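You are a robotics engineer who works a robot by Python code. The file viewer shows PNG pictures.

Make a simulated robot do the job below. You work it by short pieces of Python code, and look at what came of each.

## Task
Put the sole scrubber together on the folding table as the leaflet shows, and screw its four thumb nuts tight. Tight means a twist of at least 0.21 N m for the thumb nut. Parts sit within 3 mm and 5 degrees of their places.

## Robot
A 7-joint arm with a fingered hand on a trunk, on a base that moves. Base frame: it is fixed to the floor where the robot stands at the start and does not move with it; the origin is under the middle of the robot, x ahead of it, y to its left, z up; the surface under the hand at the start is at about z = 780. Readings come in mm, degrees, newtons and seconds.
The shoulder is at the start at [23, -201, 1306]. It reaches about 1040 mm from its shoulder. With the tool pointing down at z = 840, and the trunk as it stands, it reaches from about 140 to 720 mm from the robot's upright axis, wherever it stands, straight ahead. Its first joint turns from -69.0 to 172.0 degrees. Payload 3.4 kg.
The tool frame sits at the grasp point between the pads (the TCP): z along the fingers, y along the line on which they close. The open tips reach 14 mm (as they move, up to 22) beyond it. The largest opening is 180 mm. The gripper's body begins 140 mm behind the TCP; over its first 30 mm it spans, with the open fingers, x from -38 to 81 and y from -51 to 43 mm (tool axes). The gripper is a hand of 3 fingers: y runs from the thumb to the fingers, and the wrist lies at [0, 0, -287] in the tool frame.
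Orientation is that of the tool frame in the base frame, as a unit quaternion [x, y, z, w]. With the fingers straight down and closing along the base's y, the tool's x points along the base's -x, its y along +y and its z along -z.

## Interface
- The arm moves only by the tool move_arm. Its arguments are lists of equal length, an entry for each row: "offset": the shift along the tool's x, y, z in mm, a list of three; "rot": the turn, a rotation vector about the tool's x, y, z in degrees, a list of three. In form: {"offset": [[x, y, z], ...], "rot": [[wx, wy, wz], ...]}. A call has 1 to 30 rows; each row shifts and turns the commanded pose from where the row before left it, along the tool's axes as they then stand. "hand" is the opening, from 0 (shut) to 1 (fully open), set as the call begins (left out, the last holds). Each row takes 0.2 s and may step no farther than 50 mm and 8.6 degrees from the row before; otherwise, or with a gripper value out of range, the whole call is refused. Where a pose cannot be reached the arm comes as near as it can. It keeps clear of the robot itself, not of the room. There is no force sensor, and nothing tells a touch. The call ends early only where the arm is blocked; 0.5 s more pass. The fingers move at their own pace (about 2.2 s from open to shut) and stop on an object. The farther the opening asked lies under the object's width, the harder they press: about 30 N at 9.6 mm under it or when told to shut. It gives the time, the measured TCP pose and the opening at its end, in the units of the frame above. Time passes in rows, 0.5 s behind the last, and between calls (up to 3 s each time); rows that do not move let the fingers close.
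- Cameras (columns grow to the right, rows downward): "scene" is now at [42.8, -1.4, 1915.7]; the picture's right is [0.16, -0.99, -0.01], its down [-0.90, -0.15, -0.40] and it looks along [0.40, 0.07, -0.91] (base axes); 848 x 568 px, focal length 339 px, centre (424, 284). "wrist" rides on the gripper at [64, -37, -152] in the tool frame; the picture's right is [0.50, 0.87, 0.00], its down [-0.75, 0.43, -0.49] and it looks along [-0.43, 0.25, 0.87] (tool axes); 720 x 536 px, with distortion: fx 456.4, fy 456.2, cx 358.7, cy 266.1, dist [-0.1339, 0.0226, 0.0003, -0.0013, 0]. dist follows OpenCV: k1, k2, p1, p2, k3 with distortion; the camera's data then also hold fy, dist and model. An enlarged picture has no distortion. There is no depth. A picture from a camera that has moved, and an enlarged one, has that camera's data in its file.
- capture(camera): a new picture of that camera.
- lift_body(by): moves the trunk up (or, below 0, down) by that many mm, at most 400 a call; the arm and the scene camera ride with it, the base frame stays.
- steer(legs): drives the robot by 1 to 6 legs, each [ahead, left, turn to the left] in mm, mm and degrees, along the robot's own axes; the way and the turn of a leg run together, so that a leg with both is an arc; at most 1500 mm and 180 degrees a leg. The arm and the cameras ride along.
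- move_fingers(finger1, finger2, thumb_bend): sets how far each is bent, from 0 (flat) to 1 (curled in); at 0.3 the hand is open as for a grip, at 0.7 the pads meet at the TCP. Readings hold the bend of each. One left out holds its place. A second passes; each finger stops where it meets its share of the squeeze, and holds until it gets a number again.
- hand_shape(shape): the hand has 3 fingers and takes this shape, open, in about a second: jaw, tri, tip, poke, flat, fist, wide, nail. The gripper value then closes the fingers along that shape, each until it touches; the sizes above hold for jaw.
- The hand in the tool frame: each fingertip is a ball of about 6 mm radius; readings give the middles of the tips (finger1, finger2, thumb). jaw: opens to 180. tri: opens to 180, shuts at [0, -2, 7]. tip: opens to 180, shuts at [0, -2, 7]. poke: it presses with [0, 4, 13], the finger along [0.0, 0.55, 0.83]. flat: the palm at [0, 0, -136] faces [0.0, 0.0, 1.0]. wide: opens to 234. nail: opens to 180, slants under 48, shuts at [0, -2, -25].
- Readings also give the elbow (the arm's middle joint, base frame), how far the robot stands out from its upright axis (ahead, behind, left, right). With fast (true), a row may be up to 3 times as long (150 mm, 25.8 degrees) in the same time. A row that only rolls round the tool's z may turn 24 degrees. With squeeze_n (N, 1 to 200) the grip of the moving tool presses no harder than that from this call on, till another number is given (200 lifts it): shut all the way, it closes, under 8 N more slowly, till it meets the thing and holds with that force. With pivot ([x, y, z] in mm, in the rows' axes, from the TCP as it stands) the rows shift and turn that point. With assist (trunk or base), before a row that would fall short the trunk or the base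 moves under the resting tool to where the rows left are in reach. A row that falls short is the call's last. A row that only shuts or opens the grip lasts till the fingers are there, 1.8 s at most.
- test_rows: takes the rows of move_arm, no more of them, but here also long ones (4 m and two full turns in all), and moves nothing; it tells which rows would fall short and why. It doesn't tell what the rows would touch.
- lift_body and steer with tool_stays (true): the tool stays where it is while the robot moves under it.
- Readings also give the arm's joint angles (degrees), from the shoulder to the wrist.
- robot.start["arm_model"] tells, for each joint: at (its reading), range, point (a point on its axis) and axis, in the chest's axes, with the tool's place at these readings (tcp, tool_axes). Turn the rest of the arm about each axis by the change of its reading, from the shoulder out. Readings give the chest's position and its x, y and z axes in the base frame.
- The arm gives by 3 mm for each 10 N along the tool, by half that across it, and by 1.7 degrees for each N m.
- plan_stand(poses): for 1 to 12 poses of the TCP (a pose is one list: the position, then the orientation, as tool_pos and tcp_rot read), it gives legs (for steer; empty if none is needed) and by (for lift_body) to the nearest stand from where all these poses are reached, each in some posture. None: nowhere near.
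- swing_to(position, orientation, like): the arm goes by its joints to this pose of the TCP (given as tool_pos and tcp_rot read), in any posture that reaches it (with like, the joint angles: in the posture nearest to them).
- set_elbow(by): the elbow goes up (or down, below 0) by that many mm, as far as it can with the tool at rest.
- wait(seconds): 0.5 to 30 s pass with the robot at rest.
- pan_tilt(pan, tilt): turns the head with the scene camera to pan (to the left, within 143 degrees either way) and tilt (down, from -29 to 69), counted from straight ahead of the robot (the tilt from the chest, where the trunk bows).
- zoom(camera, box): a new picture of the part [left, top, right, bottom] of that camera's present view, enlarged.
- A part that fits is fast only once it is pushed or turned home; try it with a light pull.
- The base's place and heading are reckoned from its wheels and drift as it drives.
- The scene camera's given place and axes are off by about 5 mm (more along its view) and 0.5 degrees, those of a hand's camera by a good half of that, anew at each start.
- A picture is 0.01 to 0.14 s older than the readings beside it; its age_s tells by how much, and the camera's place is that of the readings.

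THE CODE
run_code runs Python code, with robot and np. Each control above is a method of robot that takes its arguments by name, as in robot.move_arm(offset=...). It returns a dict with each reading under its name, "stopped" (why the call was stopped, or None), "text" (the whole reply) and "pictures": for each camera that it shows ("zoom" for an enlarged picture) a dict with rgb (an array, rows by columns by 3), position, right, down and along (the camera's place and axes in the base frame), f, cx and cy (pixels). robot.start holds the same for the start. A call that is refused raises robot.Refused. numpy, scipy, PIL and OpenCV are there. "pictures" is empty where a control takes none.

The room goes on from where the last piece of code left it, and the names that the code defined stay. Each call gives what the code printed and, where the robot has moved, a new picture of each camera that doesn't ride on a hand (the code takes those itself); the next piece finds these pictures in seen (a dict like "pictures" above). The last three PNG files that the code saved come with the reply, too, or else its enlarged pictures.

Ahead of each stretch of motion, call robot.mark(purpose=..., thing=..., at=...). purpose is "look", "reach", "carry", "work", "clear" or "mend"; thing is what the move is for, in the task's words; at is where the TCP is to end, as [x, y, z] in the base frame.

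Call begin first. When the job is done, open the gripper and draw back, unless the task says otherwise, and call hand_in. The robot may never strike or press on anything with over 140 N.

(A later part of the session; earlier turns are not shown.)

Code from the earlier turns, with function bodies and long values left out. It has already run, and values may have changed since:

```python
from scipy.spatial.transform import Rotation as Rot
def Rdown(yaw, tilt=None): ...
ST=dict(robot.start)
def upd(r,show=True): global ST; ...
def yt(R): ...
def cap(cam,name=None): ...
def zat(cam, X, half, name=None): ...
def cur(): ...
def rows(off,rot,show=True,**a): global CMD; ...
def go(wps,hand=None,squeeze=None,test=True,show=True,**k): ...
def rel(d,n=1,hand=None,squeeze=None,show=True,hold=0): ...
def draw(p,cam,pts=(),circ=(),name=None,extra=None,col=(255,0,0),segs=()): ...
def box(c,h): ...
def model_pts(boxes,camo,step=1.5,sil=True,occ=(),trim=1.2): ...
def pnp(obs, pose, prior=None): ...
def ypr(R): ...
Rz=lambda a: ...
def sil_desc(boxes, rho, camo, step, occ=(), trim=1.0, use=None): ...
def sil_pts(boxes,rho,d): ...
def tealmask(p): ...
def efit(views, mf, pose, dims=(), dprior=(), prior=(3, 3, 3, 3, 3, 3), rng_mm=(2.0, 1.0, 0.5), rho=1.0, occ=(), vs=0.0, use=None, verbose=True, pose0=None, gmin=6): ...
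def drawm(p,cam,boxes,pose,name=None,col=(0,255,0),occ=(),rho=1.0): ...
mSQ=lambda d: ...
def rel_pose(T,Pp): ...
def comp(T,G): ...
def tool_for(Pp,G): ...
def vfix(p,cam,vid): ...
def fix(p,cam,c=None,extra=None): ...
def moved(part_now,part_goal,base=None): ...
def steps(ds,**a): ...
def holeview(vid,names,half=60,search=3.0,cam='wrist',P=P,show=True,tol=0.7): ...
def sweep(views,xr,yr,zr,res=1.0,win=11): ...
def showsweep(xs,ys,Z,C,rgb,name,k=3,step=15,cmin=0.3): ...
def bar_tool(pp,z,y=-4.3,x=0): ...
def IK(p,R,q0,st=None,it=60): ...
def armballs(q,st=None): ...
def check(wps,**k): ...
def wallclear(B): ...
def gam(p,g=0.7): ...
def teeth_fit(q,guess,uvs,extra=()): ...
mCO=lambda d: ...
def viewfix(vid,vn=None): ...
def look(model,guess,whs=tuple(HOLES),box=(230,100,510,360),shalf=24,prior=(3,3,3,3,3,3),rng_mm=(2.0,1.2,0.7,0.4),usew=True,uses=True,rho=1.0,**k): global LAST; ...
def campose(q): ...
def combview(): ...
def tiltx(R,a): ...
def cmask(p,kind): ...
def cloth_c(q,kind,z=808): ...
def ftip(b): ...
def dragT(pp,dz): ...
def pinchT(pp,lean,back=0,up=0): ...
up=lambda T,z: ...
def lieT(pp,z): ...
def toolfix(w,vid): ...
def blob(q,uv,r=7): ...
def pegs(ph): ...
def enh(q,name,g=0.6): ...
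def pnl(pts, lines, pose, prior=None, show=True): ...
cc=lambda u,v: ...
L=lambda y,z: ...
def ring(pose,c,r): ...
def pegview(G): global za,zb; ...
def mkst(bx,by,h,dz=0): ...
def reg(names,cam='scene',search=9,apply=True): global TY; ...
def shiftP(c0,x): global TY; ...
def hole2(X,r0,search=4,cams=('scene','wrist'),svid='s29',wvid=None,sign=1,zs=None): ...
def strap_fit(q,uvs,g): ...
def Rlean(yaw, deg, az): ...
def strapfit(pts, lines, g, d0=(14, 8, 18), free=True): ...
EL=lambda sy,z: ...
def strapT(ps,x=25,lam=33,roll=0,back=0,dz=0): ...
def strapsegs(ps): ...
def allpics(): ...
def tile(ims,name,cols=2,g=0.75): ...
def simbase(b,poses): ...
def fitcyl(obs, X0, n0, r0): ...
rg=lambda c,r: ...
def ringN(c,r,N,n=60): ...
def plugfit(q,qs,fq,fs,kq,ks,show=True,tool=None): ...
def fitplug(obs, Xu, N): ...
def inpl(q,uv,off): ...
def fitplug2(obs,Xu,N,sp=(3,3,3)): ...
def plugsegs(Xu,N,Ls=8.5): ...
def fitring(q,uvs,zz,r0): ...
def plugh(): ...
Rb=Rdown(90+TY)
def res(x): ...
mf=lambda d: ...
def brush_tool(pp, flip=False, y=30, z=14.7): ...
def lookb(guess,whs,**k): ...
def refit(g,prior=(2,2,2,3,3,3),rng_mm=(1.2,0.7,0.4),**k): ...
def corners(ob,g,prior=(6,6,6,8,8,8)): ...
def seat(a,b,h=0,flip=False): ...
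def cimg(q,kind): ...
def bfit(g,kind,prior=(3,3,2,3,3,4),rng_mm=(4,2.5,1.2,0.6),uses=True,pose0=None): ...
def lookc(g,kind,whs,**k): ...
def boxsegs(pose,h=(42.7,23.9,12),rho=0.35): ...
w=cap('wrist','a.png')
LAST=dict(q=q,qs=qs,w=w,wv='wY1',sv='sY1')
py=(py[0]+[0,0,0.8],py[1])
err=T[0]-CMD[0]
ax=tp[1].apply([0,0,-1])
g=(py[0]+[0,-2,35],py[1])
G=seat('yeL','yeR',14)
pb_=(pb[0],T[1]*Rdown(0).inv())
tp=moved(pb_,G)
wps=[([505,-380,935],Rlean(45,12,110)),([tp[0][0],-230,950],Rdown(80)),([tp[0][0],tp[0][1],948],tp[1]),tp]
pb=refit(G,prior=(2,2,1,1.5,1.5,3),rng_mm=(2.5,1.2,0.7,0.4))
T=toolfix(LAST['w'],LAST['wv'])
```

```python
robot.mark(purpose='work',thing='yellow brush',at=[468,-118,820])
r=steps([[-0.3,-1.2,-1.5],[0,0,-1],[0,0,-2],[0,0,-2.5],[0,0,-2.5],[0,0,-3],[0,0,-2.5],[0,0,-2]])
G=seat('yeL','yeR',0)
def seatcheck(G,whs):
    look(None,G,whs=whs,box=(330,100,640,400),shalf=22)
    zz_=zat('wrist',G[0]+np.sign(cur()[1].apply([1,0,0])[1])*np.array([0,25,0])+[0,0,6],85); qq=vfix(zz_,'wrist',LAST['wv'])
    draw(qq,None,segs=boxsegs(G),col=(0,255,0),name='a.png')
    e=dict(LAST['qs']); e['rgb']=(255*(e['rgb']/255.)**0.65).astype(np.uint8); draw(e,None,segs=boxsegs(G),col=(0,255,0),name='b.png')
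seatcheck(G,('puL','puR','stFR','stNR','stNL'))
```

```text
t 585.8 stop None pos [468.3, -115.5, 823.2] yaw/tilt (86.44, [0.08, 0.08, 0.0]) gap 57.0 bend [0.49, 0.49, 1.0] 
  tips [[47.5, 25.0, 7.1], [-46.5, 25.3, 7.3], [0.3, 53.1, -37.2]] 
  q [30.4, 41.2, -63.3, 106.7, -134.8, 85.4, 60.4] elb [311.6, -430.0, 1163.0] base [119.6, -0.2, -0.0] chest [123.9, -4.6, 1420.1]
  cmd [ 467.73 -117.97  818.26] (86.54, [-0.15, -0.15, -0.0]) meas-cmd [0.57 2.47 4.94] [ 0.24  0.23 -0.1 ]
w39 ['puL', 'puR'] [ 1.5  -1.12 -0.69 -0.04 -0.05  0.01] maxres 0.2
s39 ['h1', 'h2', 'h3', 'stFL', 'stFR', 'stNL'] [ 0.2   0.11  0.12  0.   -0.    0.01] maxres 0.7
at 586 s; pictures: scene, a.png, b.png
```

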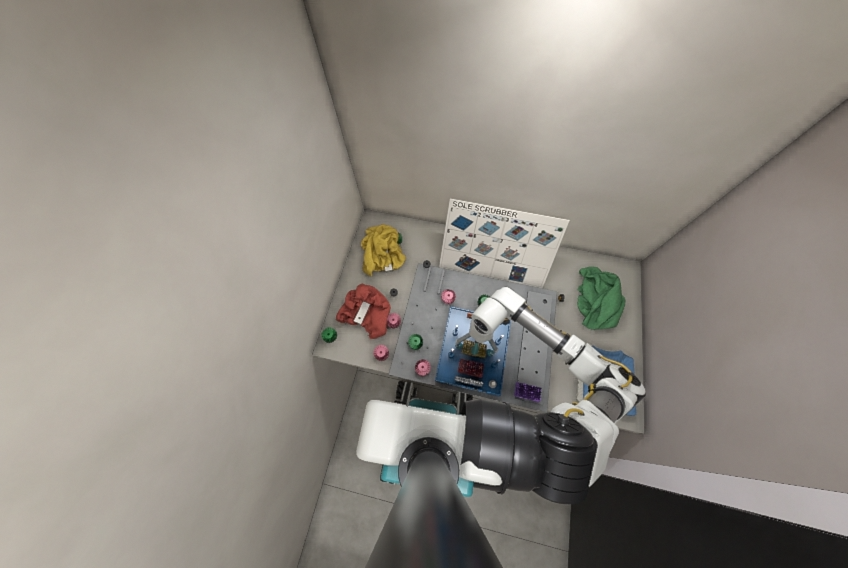

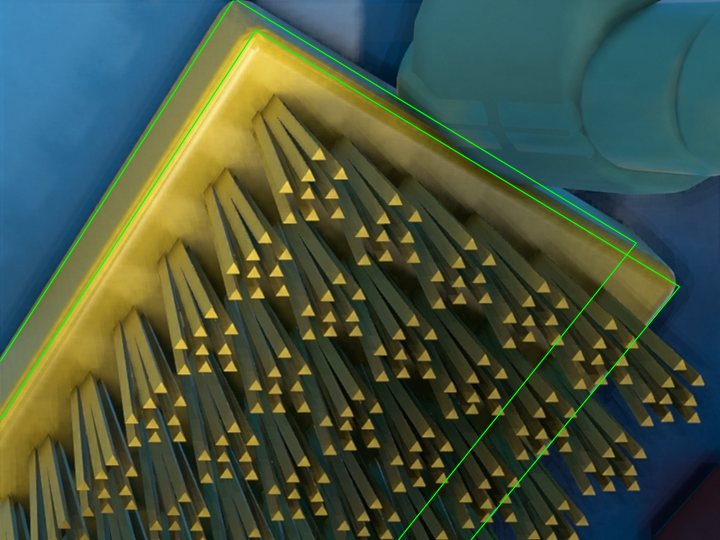

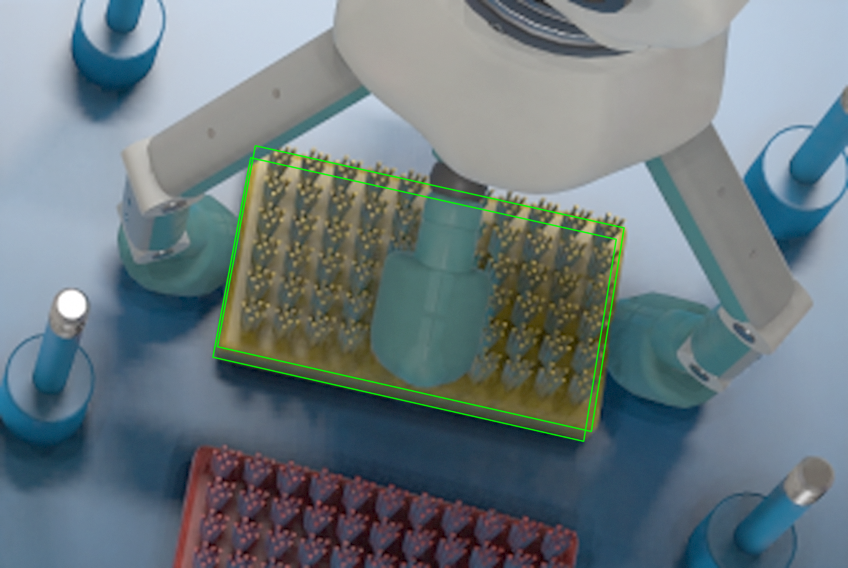

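```python
r=steps([[0,0,3],[0,0,3],[0,0,1.5]])
seatcheck(G,('puL','puR','stFR','stNR','stNL')); print(toolfix(LAST['w'],LAST['wv'])[0]-CMD[0])
```

```text
t 586.9 stop None pos [467.7, -116.8, 825.8] yaw/tilt (86.27, [0.07, -0.25, 0.0]) gap 57.0 bend [0.49, 0.49, 1.0] 
  tips [[47.7, 26.3, 7.0], [-47.1, 26.0, 7.9], [0.3, 53.1, -37.2]] 
  q [30.4, 41.6, -63.2, 107.7, -135.0, 85.7, 60.9] elb [311.0, -433.5, 1164.3] base [119.6, -0.2, -0.0] chest [123.4, -3.6, 1420.1]
  cmd [ 467.73 -117.97  825.76] (86.54, [-0.15, -0.15, -0.0]) meas-cmd [-0.03  1.17  0.04] [ 0.23 -0.1  -0.27]
w40 ['puL', 'puR'] [ 0.45 -1.71  0.64 -0.06 -0.02 -0.04] maxres 0.3
s40 ['h1', 'h2', 'h3', 'stFL', 'stFR', 'stNL'] [ 0.19  0.11  0.15  0.   -0.    0.  ] maxres 0.4
[-0.3   0.67 -0.66]
at 587 s; pictures: scene, a.png, b.png
```

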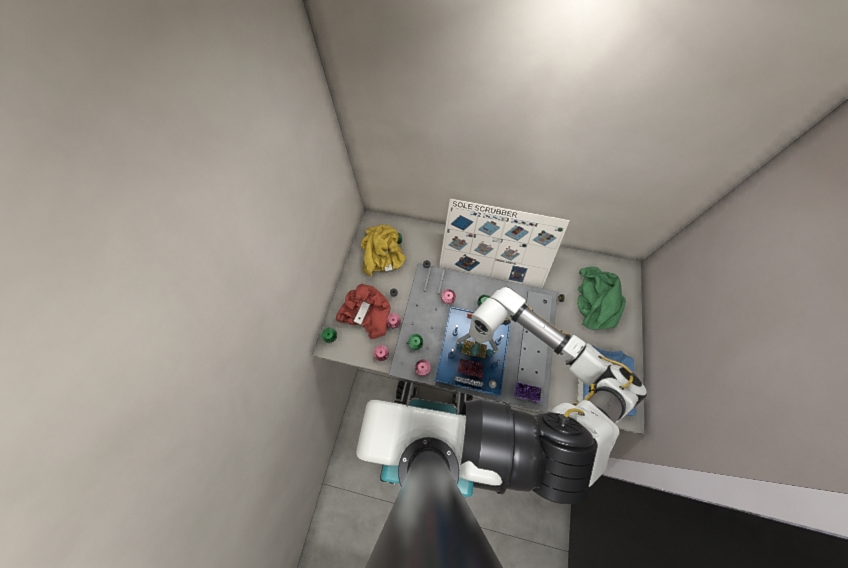

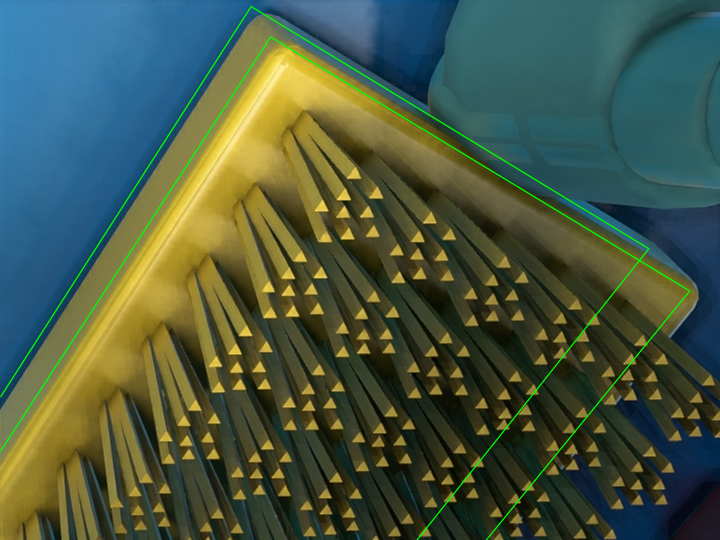

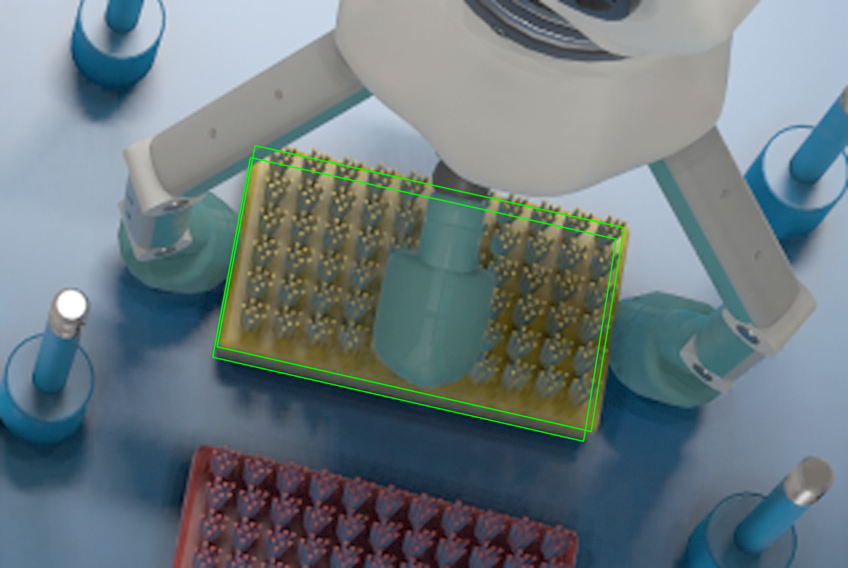

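```python
r=rel([0,0,-2.5],1,show=False)
r=upd(robot.move_fingers(finger1=0.46,finger2=0.46),False)
tp=brush_tool(G,y=28,z=32)
r=go([(tp[0]+[0,-0.7,0],tp[1])],v=15,show=False)
r=upd(robot.move_fingers(thumb_bend=0.895))
def bimg():
    look(None,G,whs=('puL','puR','stFR','stNR','stNL'),box=(330,100,640,400),shalf=22)
    zz_=zat('wrist',G[0]+[0,-25,6],85); return vfix(zz_,'wrist',LAST['wv'])
qa=bimg(); draw(qa,None,segs=boxsegs(G),col=(0,255,0),name='c.png')
r=steps([[0,0,-3],[0,0,-3],[0,0,-3],[0,0,-3],[0,0,-2.5],[0,0,-2]])
seatcheck(G,('puL','puR','stFR','stNR','stNL'))
```

```text
t 590.5 stop None pos [467.9, -119.0, 839.1] yaw/tilt (86.44, [-0.01, -0.16, -0.0]) gap 43.6 bend [0.46, 0.46, 0.89] 
  tips [[52.4, 30.1, 6.5], [-53.3, 31.4, 6.9], [0.4, 36.7, -17.5]] 
  q [31.1, 42.1, -62.7, 109.2, -134.1, 87.2, 61.3] elb [310.8, -437.0, 1167.9] base [119.6, -0.2, -0.0] chest [123.4, -4.0, 1420.2]
w41 ['puL', 'puR', 'stFR'] [-0.5  -0.2   0.71 -0.1   0.08 -0.02] maxres 0.5
s41 ['h1', 'h2', 'h3', 'stFL', 'stFR', 'stNL'] [ 0.18  0.11  0.11  0.   -0.    0.02] maxres 0.7
t 592.3 stop None pos [469.2, -119.1, 829.0] yaw/tilt (86.6, [0.26, 0.72, 0.0]) gap 43.7 bend [0.46, 0.46, 0.89] 
  tips [[52.4, 30.1, 6.5], [-53.3, 31.4, 6.9], [0.4, 37.3, -17.6]] 
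  q [30.9, 41.4, -62.8, 106.7, -133.4, 86.2, 59.7] elb [313.6, -431.7, 1162.7] base [119.7, -0.3, -0.0] chest [123.1, -5.0, 1421.6]
  cmd [ 467.98 -118.59  821.95] (86.43, [0.0, 0.0, 0.0]) meas-cmd [ 1.22 -0.51  7.05] [0.27 0.72 0.16]
w42 ['puL', 'puR', 'stFR'] [-0.9  -0.22  0.37 -0.21  0.16 -0.04] maxres 0.7
s42 ['h1', 'h2', 'h3', 'stFL', 'stFR', 'stNL'] [ 0.21 -0.    0.13 -0.   -0.   -0.  ] maxres 0.7
at 592 s; pictures: scene, c.png, a.png, b.png
```

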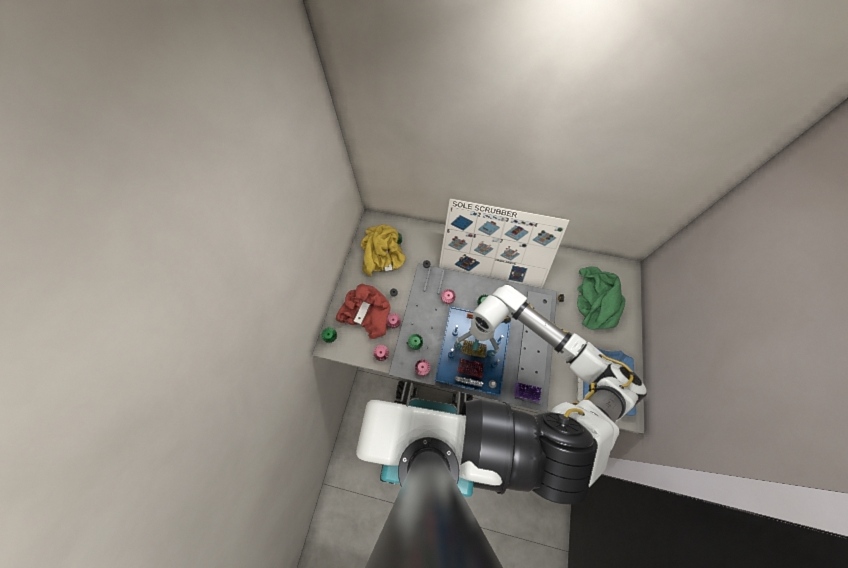

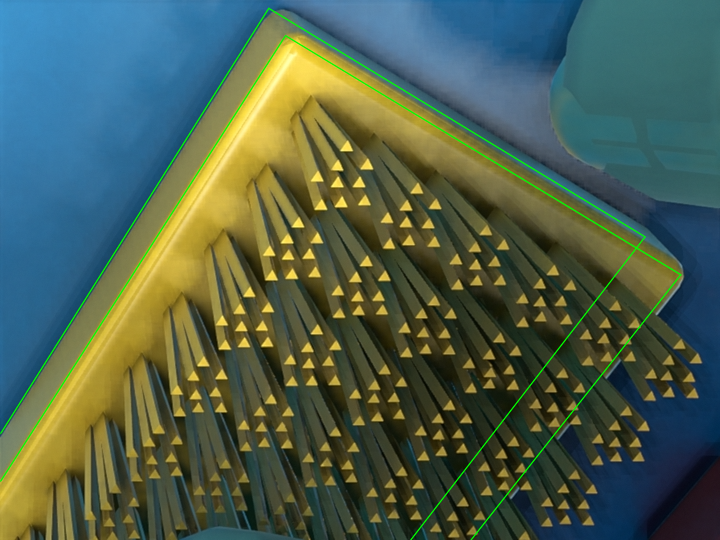

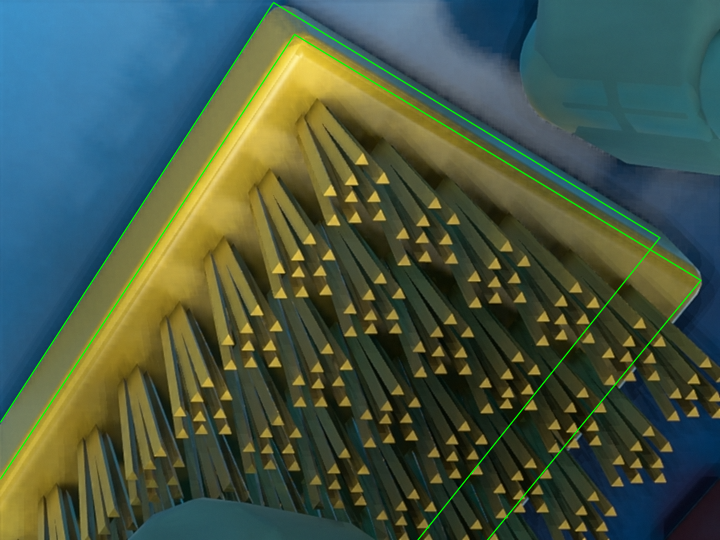

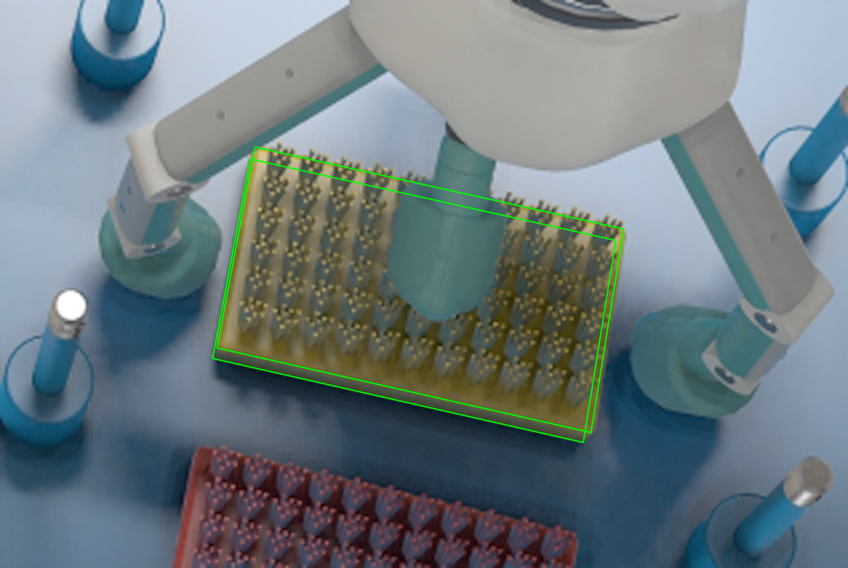

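```python
robot.mark(purpose='reach',thing='purple brush',at=[358,-317,819])
pp=(np.array([328.5,-315.2,802.9]),Rot.from_euler('z',86.45,degrees=True)); tp=brush_tool(pp,y=28,z=16.2)
p,R=cur()
wps=[([p[0],p[1],945],R),([430,-260,950],R),([tp[0][0],tp[0][1],920],R),(tp[0]+[0,0,45],tp[1])]
check(wps,blend=22)
r=go(wps,blend=22)
r=upd(robot.move_fingers(finger1=0.44,finger2=0.44,thumb_bend=1.0),False)
look(None,pp,whs=('h1','h2','h3','h4','h5','h6'),box=(300,80,640,380),shalf=24); pq=refit(pp,prior=(2,2,0.2,.2,.2,2),rng_mm=(2.0,1.2,0.7,0.4))
```

```text
rows 13 q end [  16.   80.  -58.  124. -125.   63.   53.] err 0.2 clear {'right': (57, 'elbow'), 'left': (520, 'wrist'), 'far': (383, 'wrist'), 'table': (189, 'hand')} | every row is in reach
t 595.5 stop None pos [356.4, -317.3, 863.9] yaw/tilt (86.44, [0.16, -0.01, 0.0]) gap 43.3 bend [0.46, 0.46, 0.89] 
  tips [[52.4, 30.1, 6.5], [-53.3, 31.4, 6.9], [-0.4, 35.0, -17.3]] 
  q [15.7, 79.1, -58.2, 123.8, -125.7, 63.5, 53.3] elb [184.9, -574.0, 1329.1] base [119.6, -0.2, -0.0] chest [122.6, -6.6, 1420.8]
  cmd [ 356.45 -316.93  864.1 ] (86.45, [0.0, 0.0, 0.0]) meas-cmd [-0.05 -0.37 -0.2 ] [ 0.16 -0.01 -0.01]
w43 ['h1', 'h2'] [ 0.64  0.38 -0.35  0.04  0.02 -0.05] maxres 0.4
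s43 12 [ 0.31  0.2   0.08 -0.    0.    0.  ] maxres 0.8
efit n [81, 98] med 0.19 pos [ 327.93 -315.2   802.9 ] (86.55, [-0.01, -0.01, 0.0]) sd [0.25 0.17 0.2  0.2  0.2  0.22] dims [] [] views [ 0.06  0.09 -0.01 -0.07 -0.09  0.01]
at 596 s; pictures: scene, a.png, b.png
```

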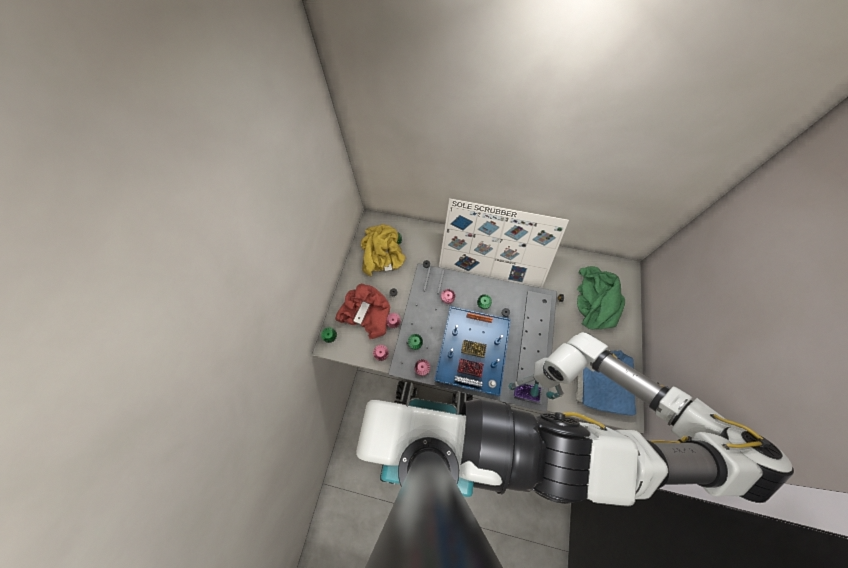

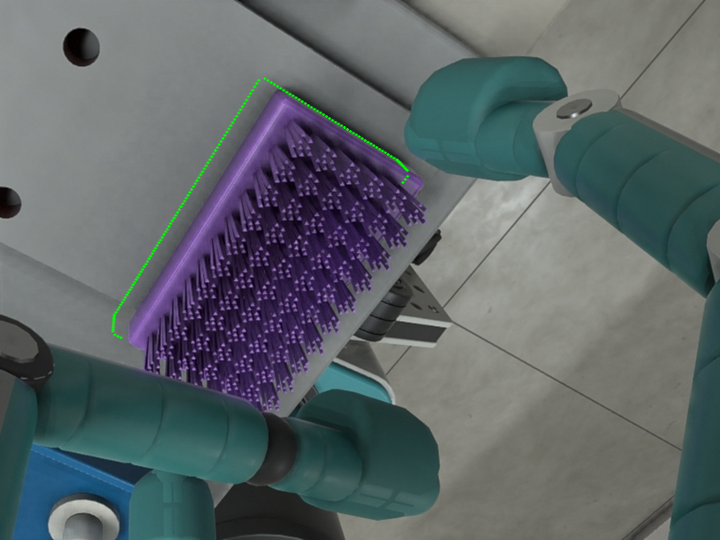

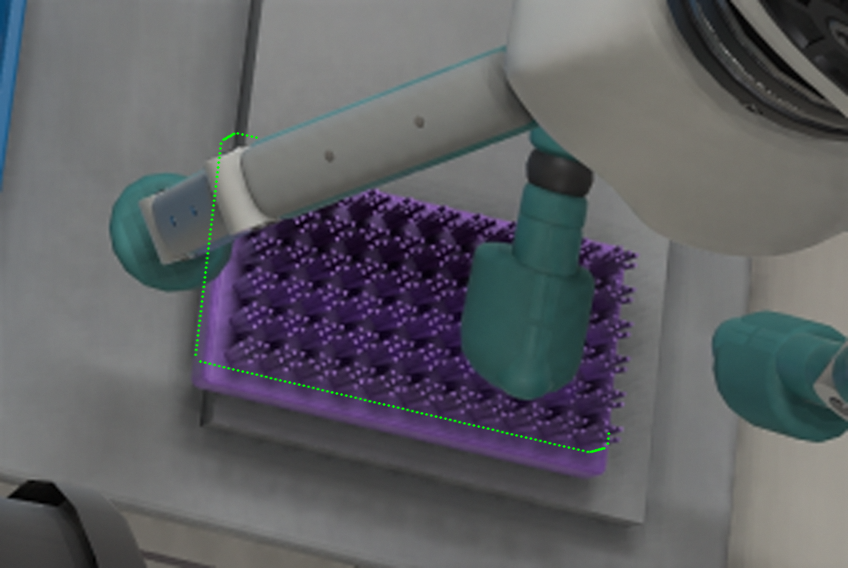

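```python
pq=refit((pp[0]+[-6,0.4,0],pp[1]),prior=(2,2,0.2,.2,.2,2),rng_mm=(2.0,1.2,0.7,0.4))
tp=brush_tool(pq,y=28.5,z=16.2); T=toolfix(LAST['w'],LAST['wv']); err=T[0]-CMD[0]; print(err,tp[0])
```

```text
efit n [150, 127] med 0.11 pos [ 322.47 -314.83  802.89] (86.49, [-0.0, -0.01, 0.0]) sd [0.15 0.17 0.19 0.18 0.2  0.08] dims [] [] views [-0.02  0.1  -0.02  0.02 -0.1   0.01]
[-0.37 -0.27 -0.42] [ 350.92 -316.58  819.09]
at 596 s; pictures: a.png, b.png
```

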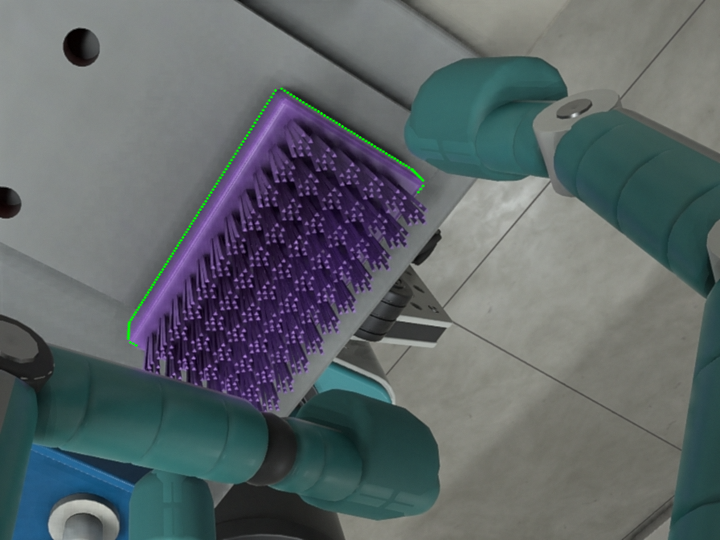

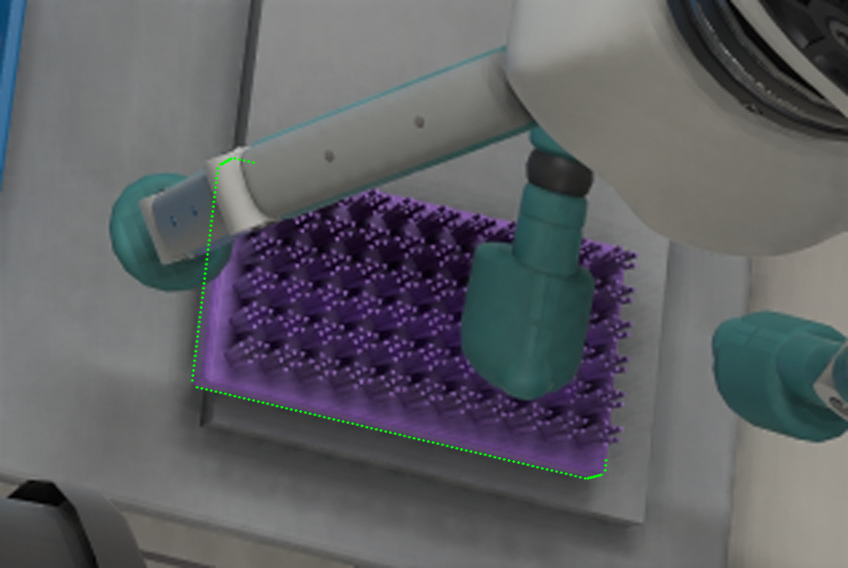

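```python
r=go([(tp[0]-err+[0,0,20],tp[1]),(tp[0]-err,tp[1])],v=20,blend=10)
r=upd(robot.move_fingers(finger1=0.51,finger2=0.51))
if abs(ST['bend'][0]-ST['bend'][1])<0.035:
    robot.mark(purpose='carry',thing='purple brush',at=[537,-122,822])
    r=rel([0,0,30],4)
    g=(pq[0]+[1.5,0,30],pq[1])
    look(None,g,whs=('h1','h2','h3','h4','h5','h6'),box=(330,100,640,400),shalf=24); pb=refit(g,prior=(2,2,1,1.5,1.5,3),rng_mm=(2.5,1.2,0.7,0.4))
    T=toolfix(LAST['w'],LAST['wv']); print(T[1].inv().apply(pb[0]-T[0]),np.degrees((T[1].inv()*pb[1]*Rdown(0)).as_rotvec()))
```

```text
t 597.8 stop None pos [351.8, -317.1, 820.4] yaw/tilt (86.44, [0.16, -0.01, 0.0]) gap 59.6 bend [0.44, 0.44, 1.0] 
  tips [[56.1, 31.5, 6.9], [-56.2, 31.9, 7.1], [0.0, 53.2, -38.2]] 
  q [13.3, 75.1, -59.8, 118.8, -129.8, 60.7, 53.1] elb [187.5, -568.0, 1303.5] base [119.6, -0.2, -0.0] chest [122.6, -6.5, 1420.8]
  cmd [ 351.29 -316.31  819.52] (86.49, [-0.0, -0.01, -0.0]) meas-cmd [ 0.51 -0.79  0.88] [ 0.16  0.   -0.06]
t 598.9 stop None pos [350.7, -316.1, 819.0] yaw/tilt (86.44, [0.17, 0.16, 0.0]) gap 55.6 bend [0.49, 0.49, 1.0] 
  tips [[46.5, 25.0, 6.8], [-47.8, 25.1, 7.4], [0.0, 53.2, -38.2]] 
  q [13.3, 75.1, -59.9, 118.8, -129.9, 60.8, 53.1] elb [187.5, -568.0, 1303.5] base [119.6, -0.2, -0.0] chest [122.2, -6.5, 1420.7]
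t 600.2 stop None pos [350.9, -316.3, 850.7] yaw/tilt (86.44, [0.08, -0.08, 0.0]) gap 55.8 bend [0.49, 0.5, 1.0] 
  tips [[46.5, 25.0, 6.8], [-46.7, 24.1, 7.3], [0.0, 53.2, -38.2]] 
  q [14.2, 78.0, -58.5, 122.7, -127.6, 62.4, 53.8] elb [184.4, -573.0, 1322.3] base [119.6, -0.2, -0.0] chest [122.6, -6.5, 1420.7]
  cmd [ 351.29 -316.31  849.52] (86.49, [-0.0, -0.01, -0.0]) meas-cmd [-0.39  0.01  1.18] [ 0.08 -0.08 -0.06]
w44 ['h1'] [ 0.21 -0.4  -0.01 -0.02 -0.01 -0.02] maxres 0.0
s44 12 [ 0.24  0.18  0.1  -0.   -0.    0.  ] maxres 0.5
efit n [106, 113] med 0.13 pos [ 325.2  -315.28  832.27] (85.71, [0.17, 0.09, -0.0]) sd [0.19 0.18 0.47 0.47 1.04 0.11] dims [] [] views [ 0.11  0.16 -0.02 -0.1  -0.17 -0.  ]
[ 0.12 25.51 17.51] [-0.04 -0.07  0.72]
at 600 s; pictures: scene, a.png, b.png
```

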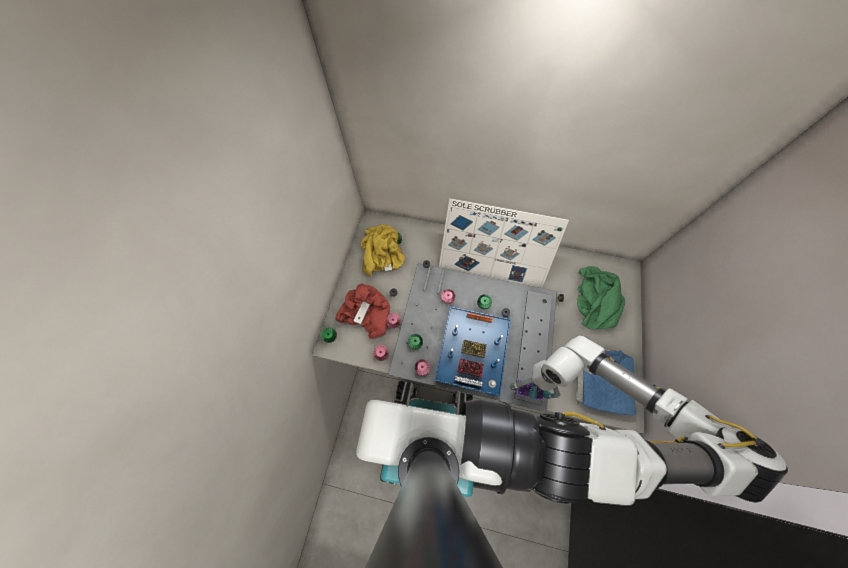

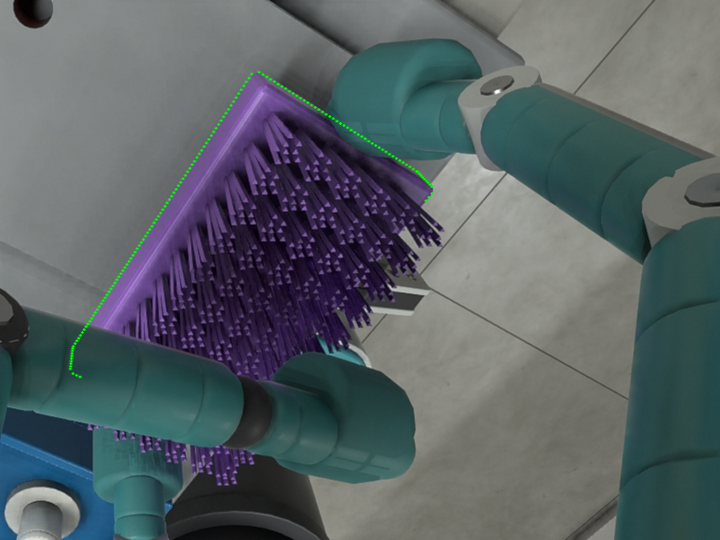

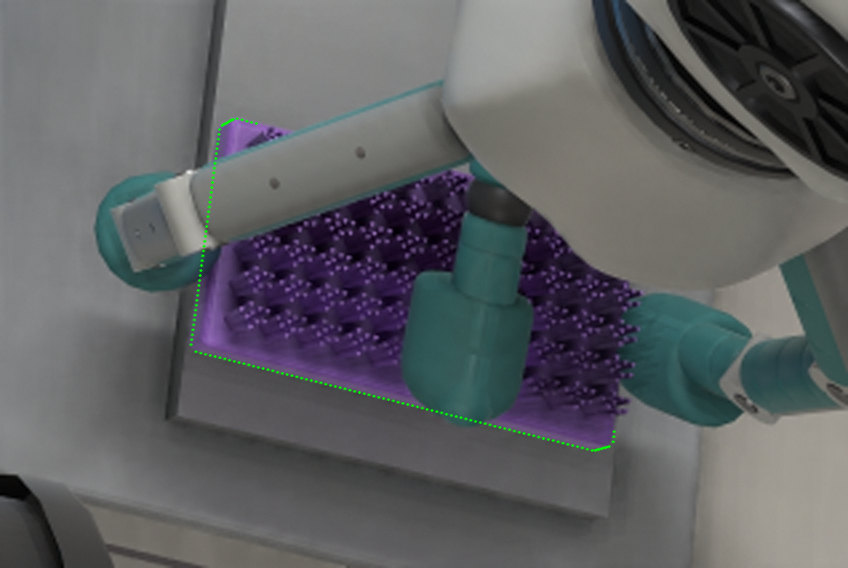

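```python
G=seat('puL','puR',14); tp=moved((pb[0],Rot.from_euler('z',ypr(pb[1])[0],degrees=True)),G); print(G[0],tp[0],yt(tp[1]))
p,R=cur()
wps=[([p[0]+10,p[1],955],R),([tp[0][0]+4,tp[0][1],958],tp[1]),([tp[0][0]+1,tp[0][1],880],tp[1]),tp]
check(wps,blend=22)
r=go(wps,blend=22)
look(None,G,whs=('stFR','stNR','stNL','stFL'),box=(330,100,640,400),shalf=22); pb=refit(G,prior=(2,2,1,1.5,1.5,3),rng_mm=(2.5,1.2,0.7,0.4))
T=toolfix(LAST['w'],LAST['wv']); print(T[1].inv().apply(pb[0]-T[0]),np.degrees((T[1].inv()*pb[1]*Rdown(0)).as_rotvec())); print(pb[0]-G[0],ypr(pb[1])[0]-ypr(G[1])[0])
```

```text
[ 509.96 -120.45  820.41] [ 536.06 -121.16  837.65] (87.21, [-0.0, -0.01, -0.0])
rows 15 q end [  34.   37.  -59.   98. -132.   88.   52.] err 0.1 clear {'right': (54, 'elbow'), 'left': (518, 'wrist'), 'far': (317, 'wrist'), 'table': (182, 'hand')} | every row is in reach
t 603.7 stop None pos [536.1, -122.5, 836.7] yaw/tilt (87.08, [-0.32, 0.01, 0.0]) gap 55.8 bend [0.49, 0.5, 1.0] 
  tips [[46.5, 25.0, 6.8], [-46.7, 24.1, 7.3], [0.0, 53.2, -38.2]] 
  q [35.7, 38.3, -60.7, 98.6, -131.2, 87.0, 53.6] elb [342.0, -414.0, 1169.2] base [119.6, -0.3, -0.0] chest [125.0, -4.4, 1418.0]
  cmd [ 536.06 -121.16  837.65] (87.21, [-0.0, -0.01, -0.0]) meas-cmd [ 0.04 -1.34 -0.95] [-0.32  0.01 -0.12]
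w45 no holes
s45 9 [ 0.23  0.14  0.03 -0.   -0.   -0.  ] maxres 2.7
efit n [120, 162] med 0.2 pos [ 509.94 -120.81  821.6 ] (86.18, [0.1, -0.38, 0.0]) sd [0.21 0.16 0.45 0.4  1.12 0.1 ] dims [] [] views [ 0.01 -0.23  0.04 -0.01  0.22  0.01]
[ 0.8  24.83 15.98] [ 0.53 -0.2   0.77]
[-0.02 -0.35  1.19] -0.23999999999999488
at 604 s; pictures: scene, a.png, b.png
```

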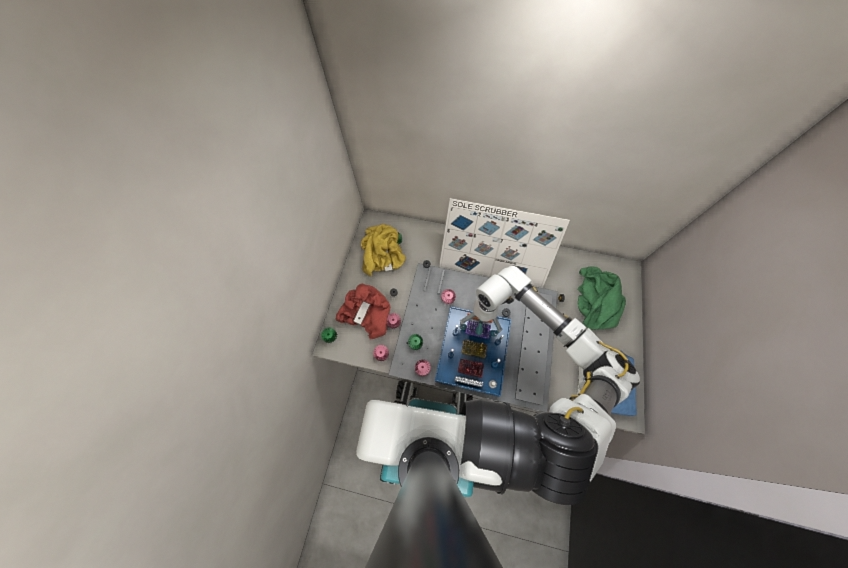

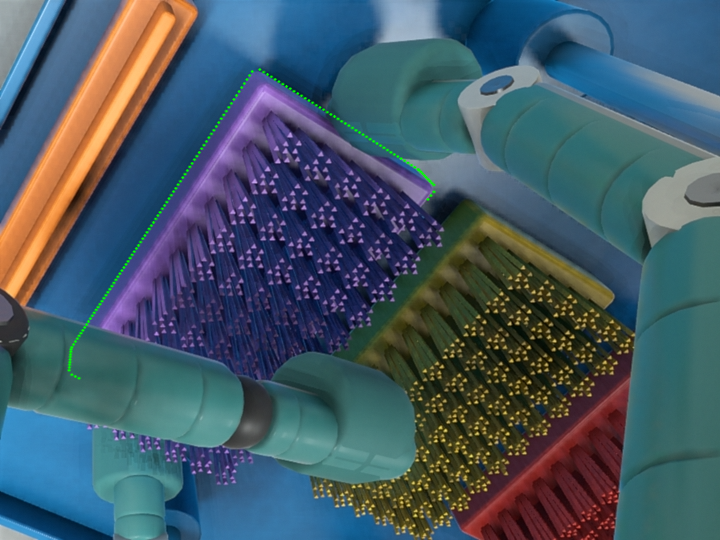

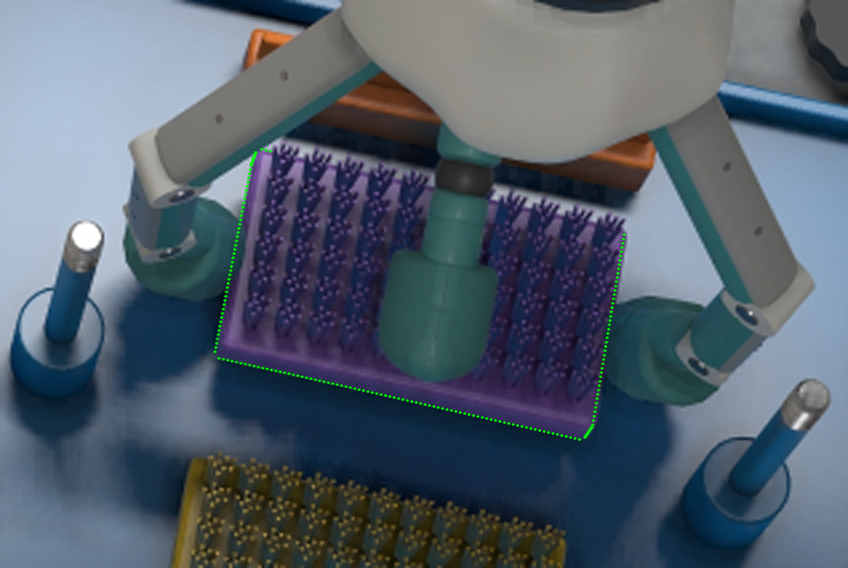

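```python
robot.mark(purpose='work',thing='purple brush',at=[536,-121,821])
r=steps([[-0.1,0.2,-2],[0,0,-2],[0,0,-2],[0,0,-2.5],[0,0,-2.5],[0,0,-3],[0,0,-2.5],[0,0,-2]])
G=seat('puL','puR',0); seatcheck(G,('stFR','stNR'))
```

```text
t 605.9 stop None pos [536.5, -121.0, 821.9] yaw/tilt (86.92, [-0.24, 0.25, 0.0]) gap 56.5 bend [0.49, 0.49, 1.0] 
  tips [[48.1, 25.0, 6.7], [-47.0, 25.2, 7.0], [0.0, 53.2, -38.2]] 
  q [35.1, 37.4, -61.2, 96.1, -131.9, 85.4, 52.6] elb [340.2, -410.3, 1164.7] base [119.6, -0.2, -0.0] chest [123.8, -4.2, 1419.4]
  cmd [ 535.96 -120.96  819.15] (87.21, [-0.0, -0.01, -0.0]) meas-cmd [ 0.54 -0.04  2.75] [-0.23  0.25 -0.29]
w46 no holes
s46 8 [ 0.18  0.22  0.09  0.01 -0.    0.01] maxres 0.6
at 606 s; pictures: scene, a.png, b.png
```

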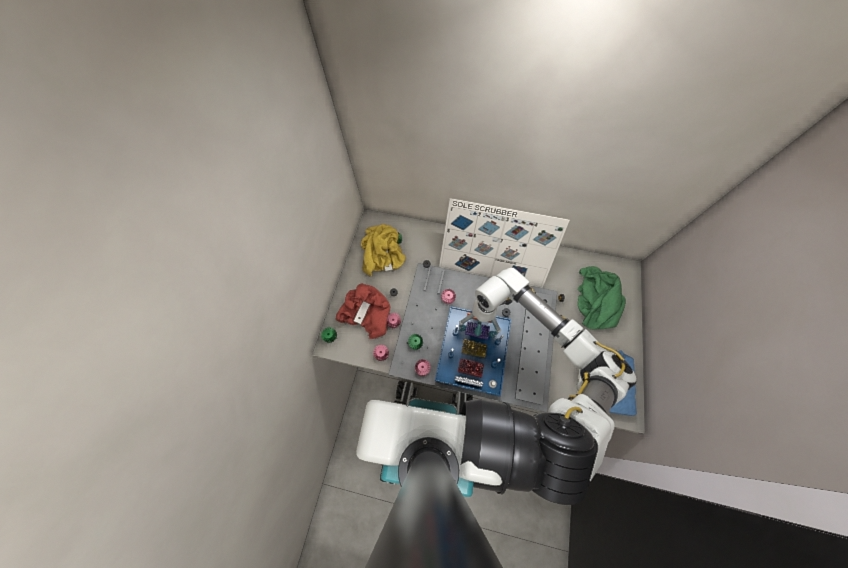

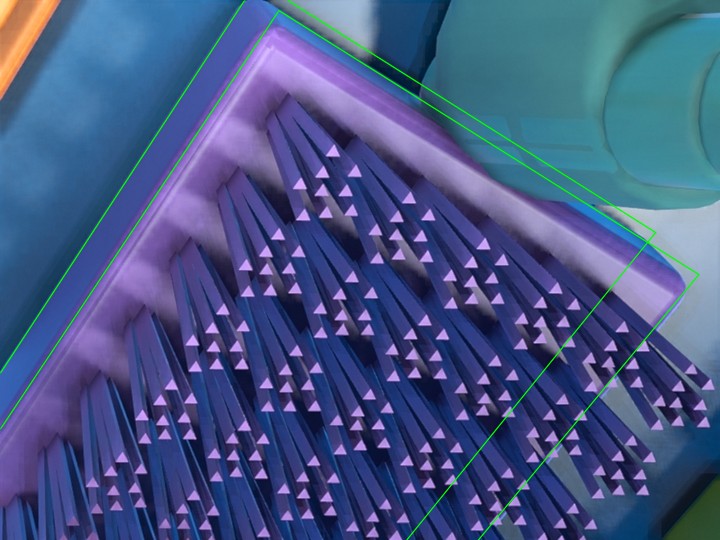

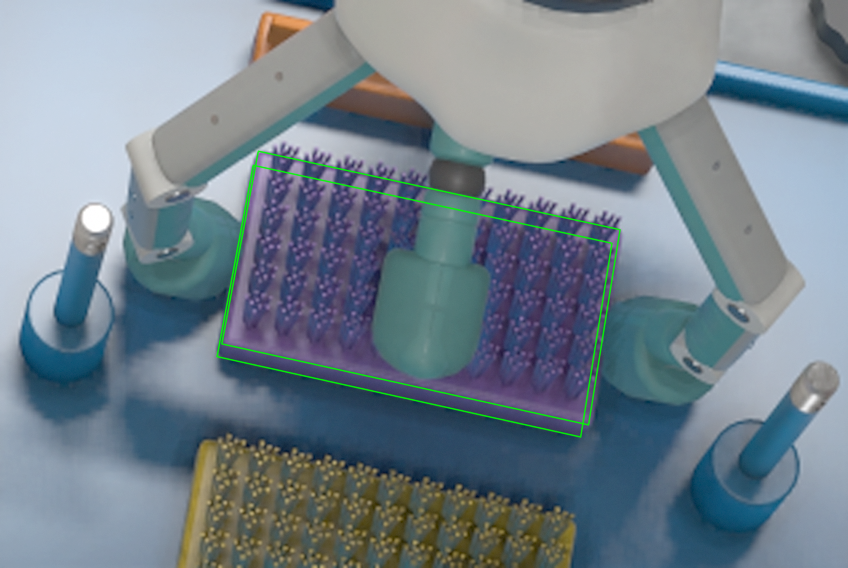

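```python
r=rel([0,0,2.5],1,show=False)
r=upd(robot.move_fingers(finger1=0.465,finger2=0.465),False)
tp=brush_tool(G,y=28,z=32)
r=go([tp],v=15,show=False)
r=upd(robot.move_fingers(thumb_bend=0.895),False)
r=steps([[0,0,-3],[0,0,-3],[0,0,-3],[0,0,-3],[0,0,-2.5],[0,0,-2]])
seatcheck(G,('stFR','stNR'))
zs=zat('scene',[520,120,800],75,'c.png')
```

```text
t 611.5 stop None pos [539.5, -121.6, 829.5] yaw/tilt (86.44, [0.27, 0.88, 0.0]) gap 44.1 bend [0.46, 0.46, 0.89] 
  tips [[52.1, 31.9, 7.9], [-53.4, 30.3, 7.1], [0.3, 35.6, -18.5]] 
  q [35.6, 37.5, -60.6, 95.9, -130.6, 86.0, 52.5] elb [342.2, -411.6, 1165.9] base [119.7, -0.3, -0.0] chest [123.5, -4.2, 1419.3]
  cmd [ 537.91 -122.2   821.91] (86.42, [0.0, 0.0, 0.0]) meas-cmd [1.59 0.6  7.59] [0.27 0.88 0.01]
w47 no holes
s47 8 [ 0.26  0.02  0.18  0.   -0.    0.01] maxres 0.7
at 612 s; pictures: scene, a.png, b.png, c.png
```

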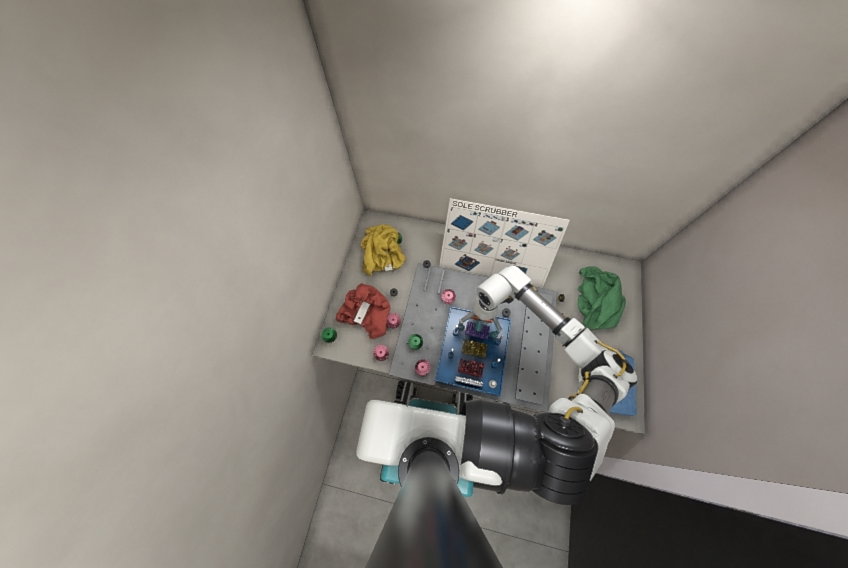

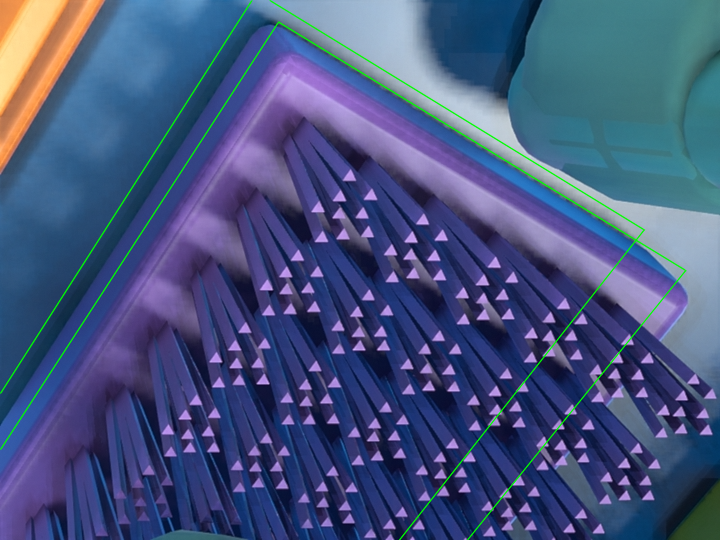

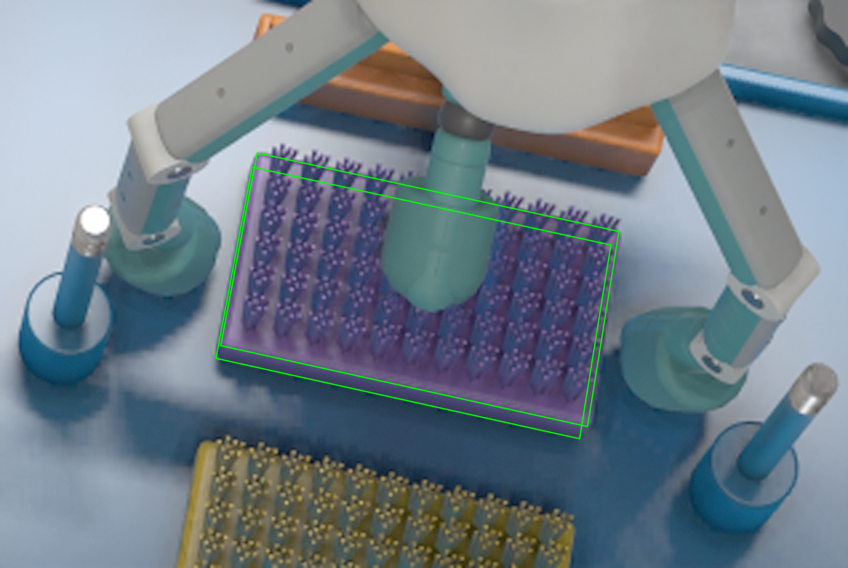

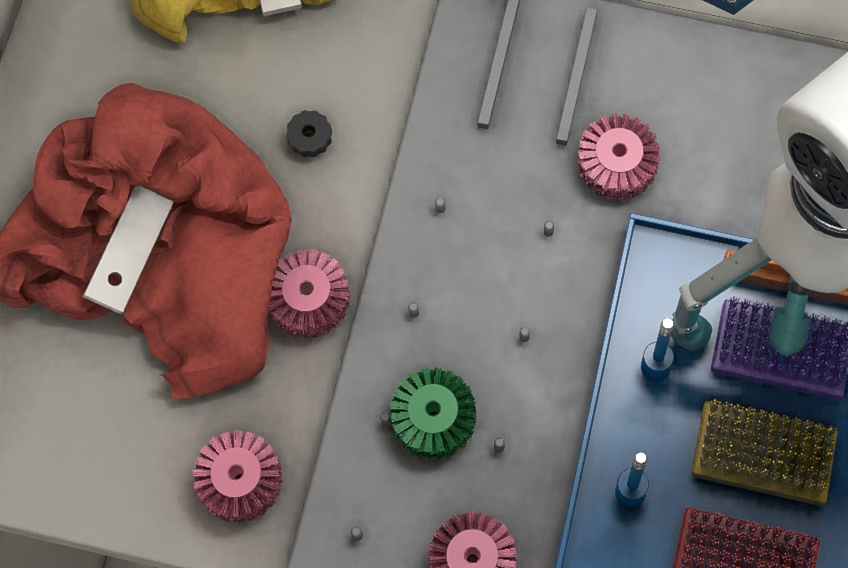

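```python
robot.mark(purpose='reach',thing='green roller',at=[622,-138,818])
r=steps([[0,0,12],[1,0,18],[3,0,15]],show=False)
wps=[([570,-128,895],Rb),([622,-138,872],Rb)]
r=go(wps,hand=0.39,blend=20,v=30)
Xr=np.array([622,-138,822.]); w=cap('wrist','a.png'); z=zat('wrist',Xr-[0,0,10],110,'b.png'); zs=zat('scene',Xr-[0,0,10],16,'c.png')
```

```text
t 614.5 stop None pos [620.9, -136.8, 872.7] yaw/tilt (86.44, [0.01, 0.32, 0.0]) gap 70.1 bend [0.54, 0.54, 0.54] 
  tips [[35.9, 20.4, 7.7], [-35.7, 21.2, 6.2], [-0.4, -42.2, 6.8]] 
  q [43.2, 35.1, -58.0, 86.9, -126.7, 88.8, 45.1] elb [383.3, -400.9, 1193.3] base [119.6, -0.2, -0.0] chest [125.0, -4.2, 1419.2]
  cmd [ 622. -138.  872.] (86.47, [0.0, 0.0, 0.0]) meas-cmd [-1.1  1.2  0.7] [ 0.01  0.32 -0.04]
at 614 s; pictures: scene, a.png, b.png, c.png
```

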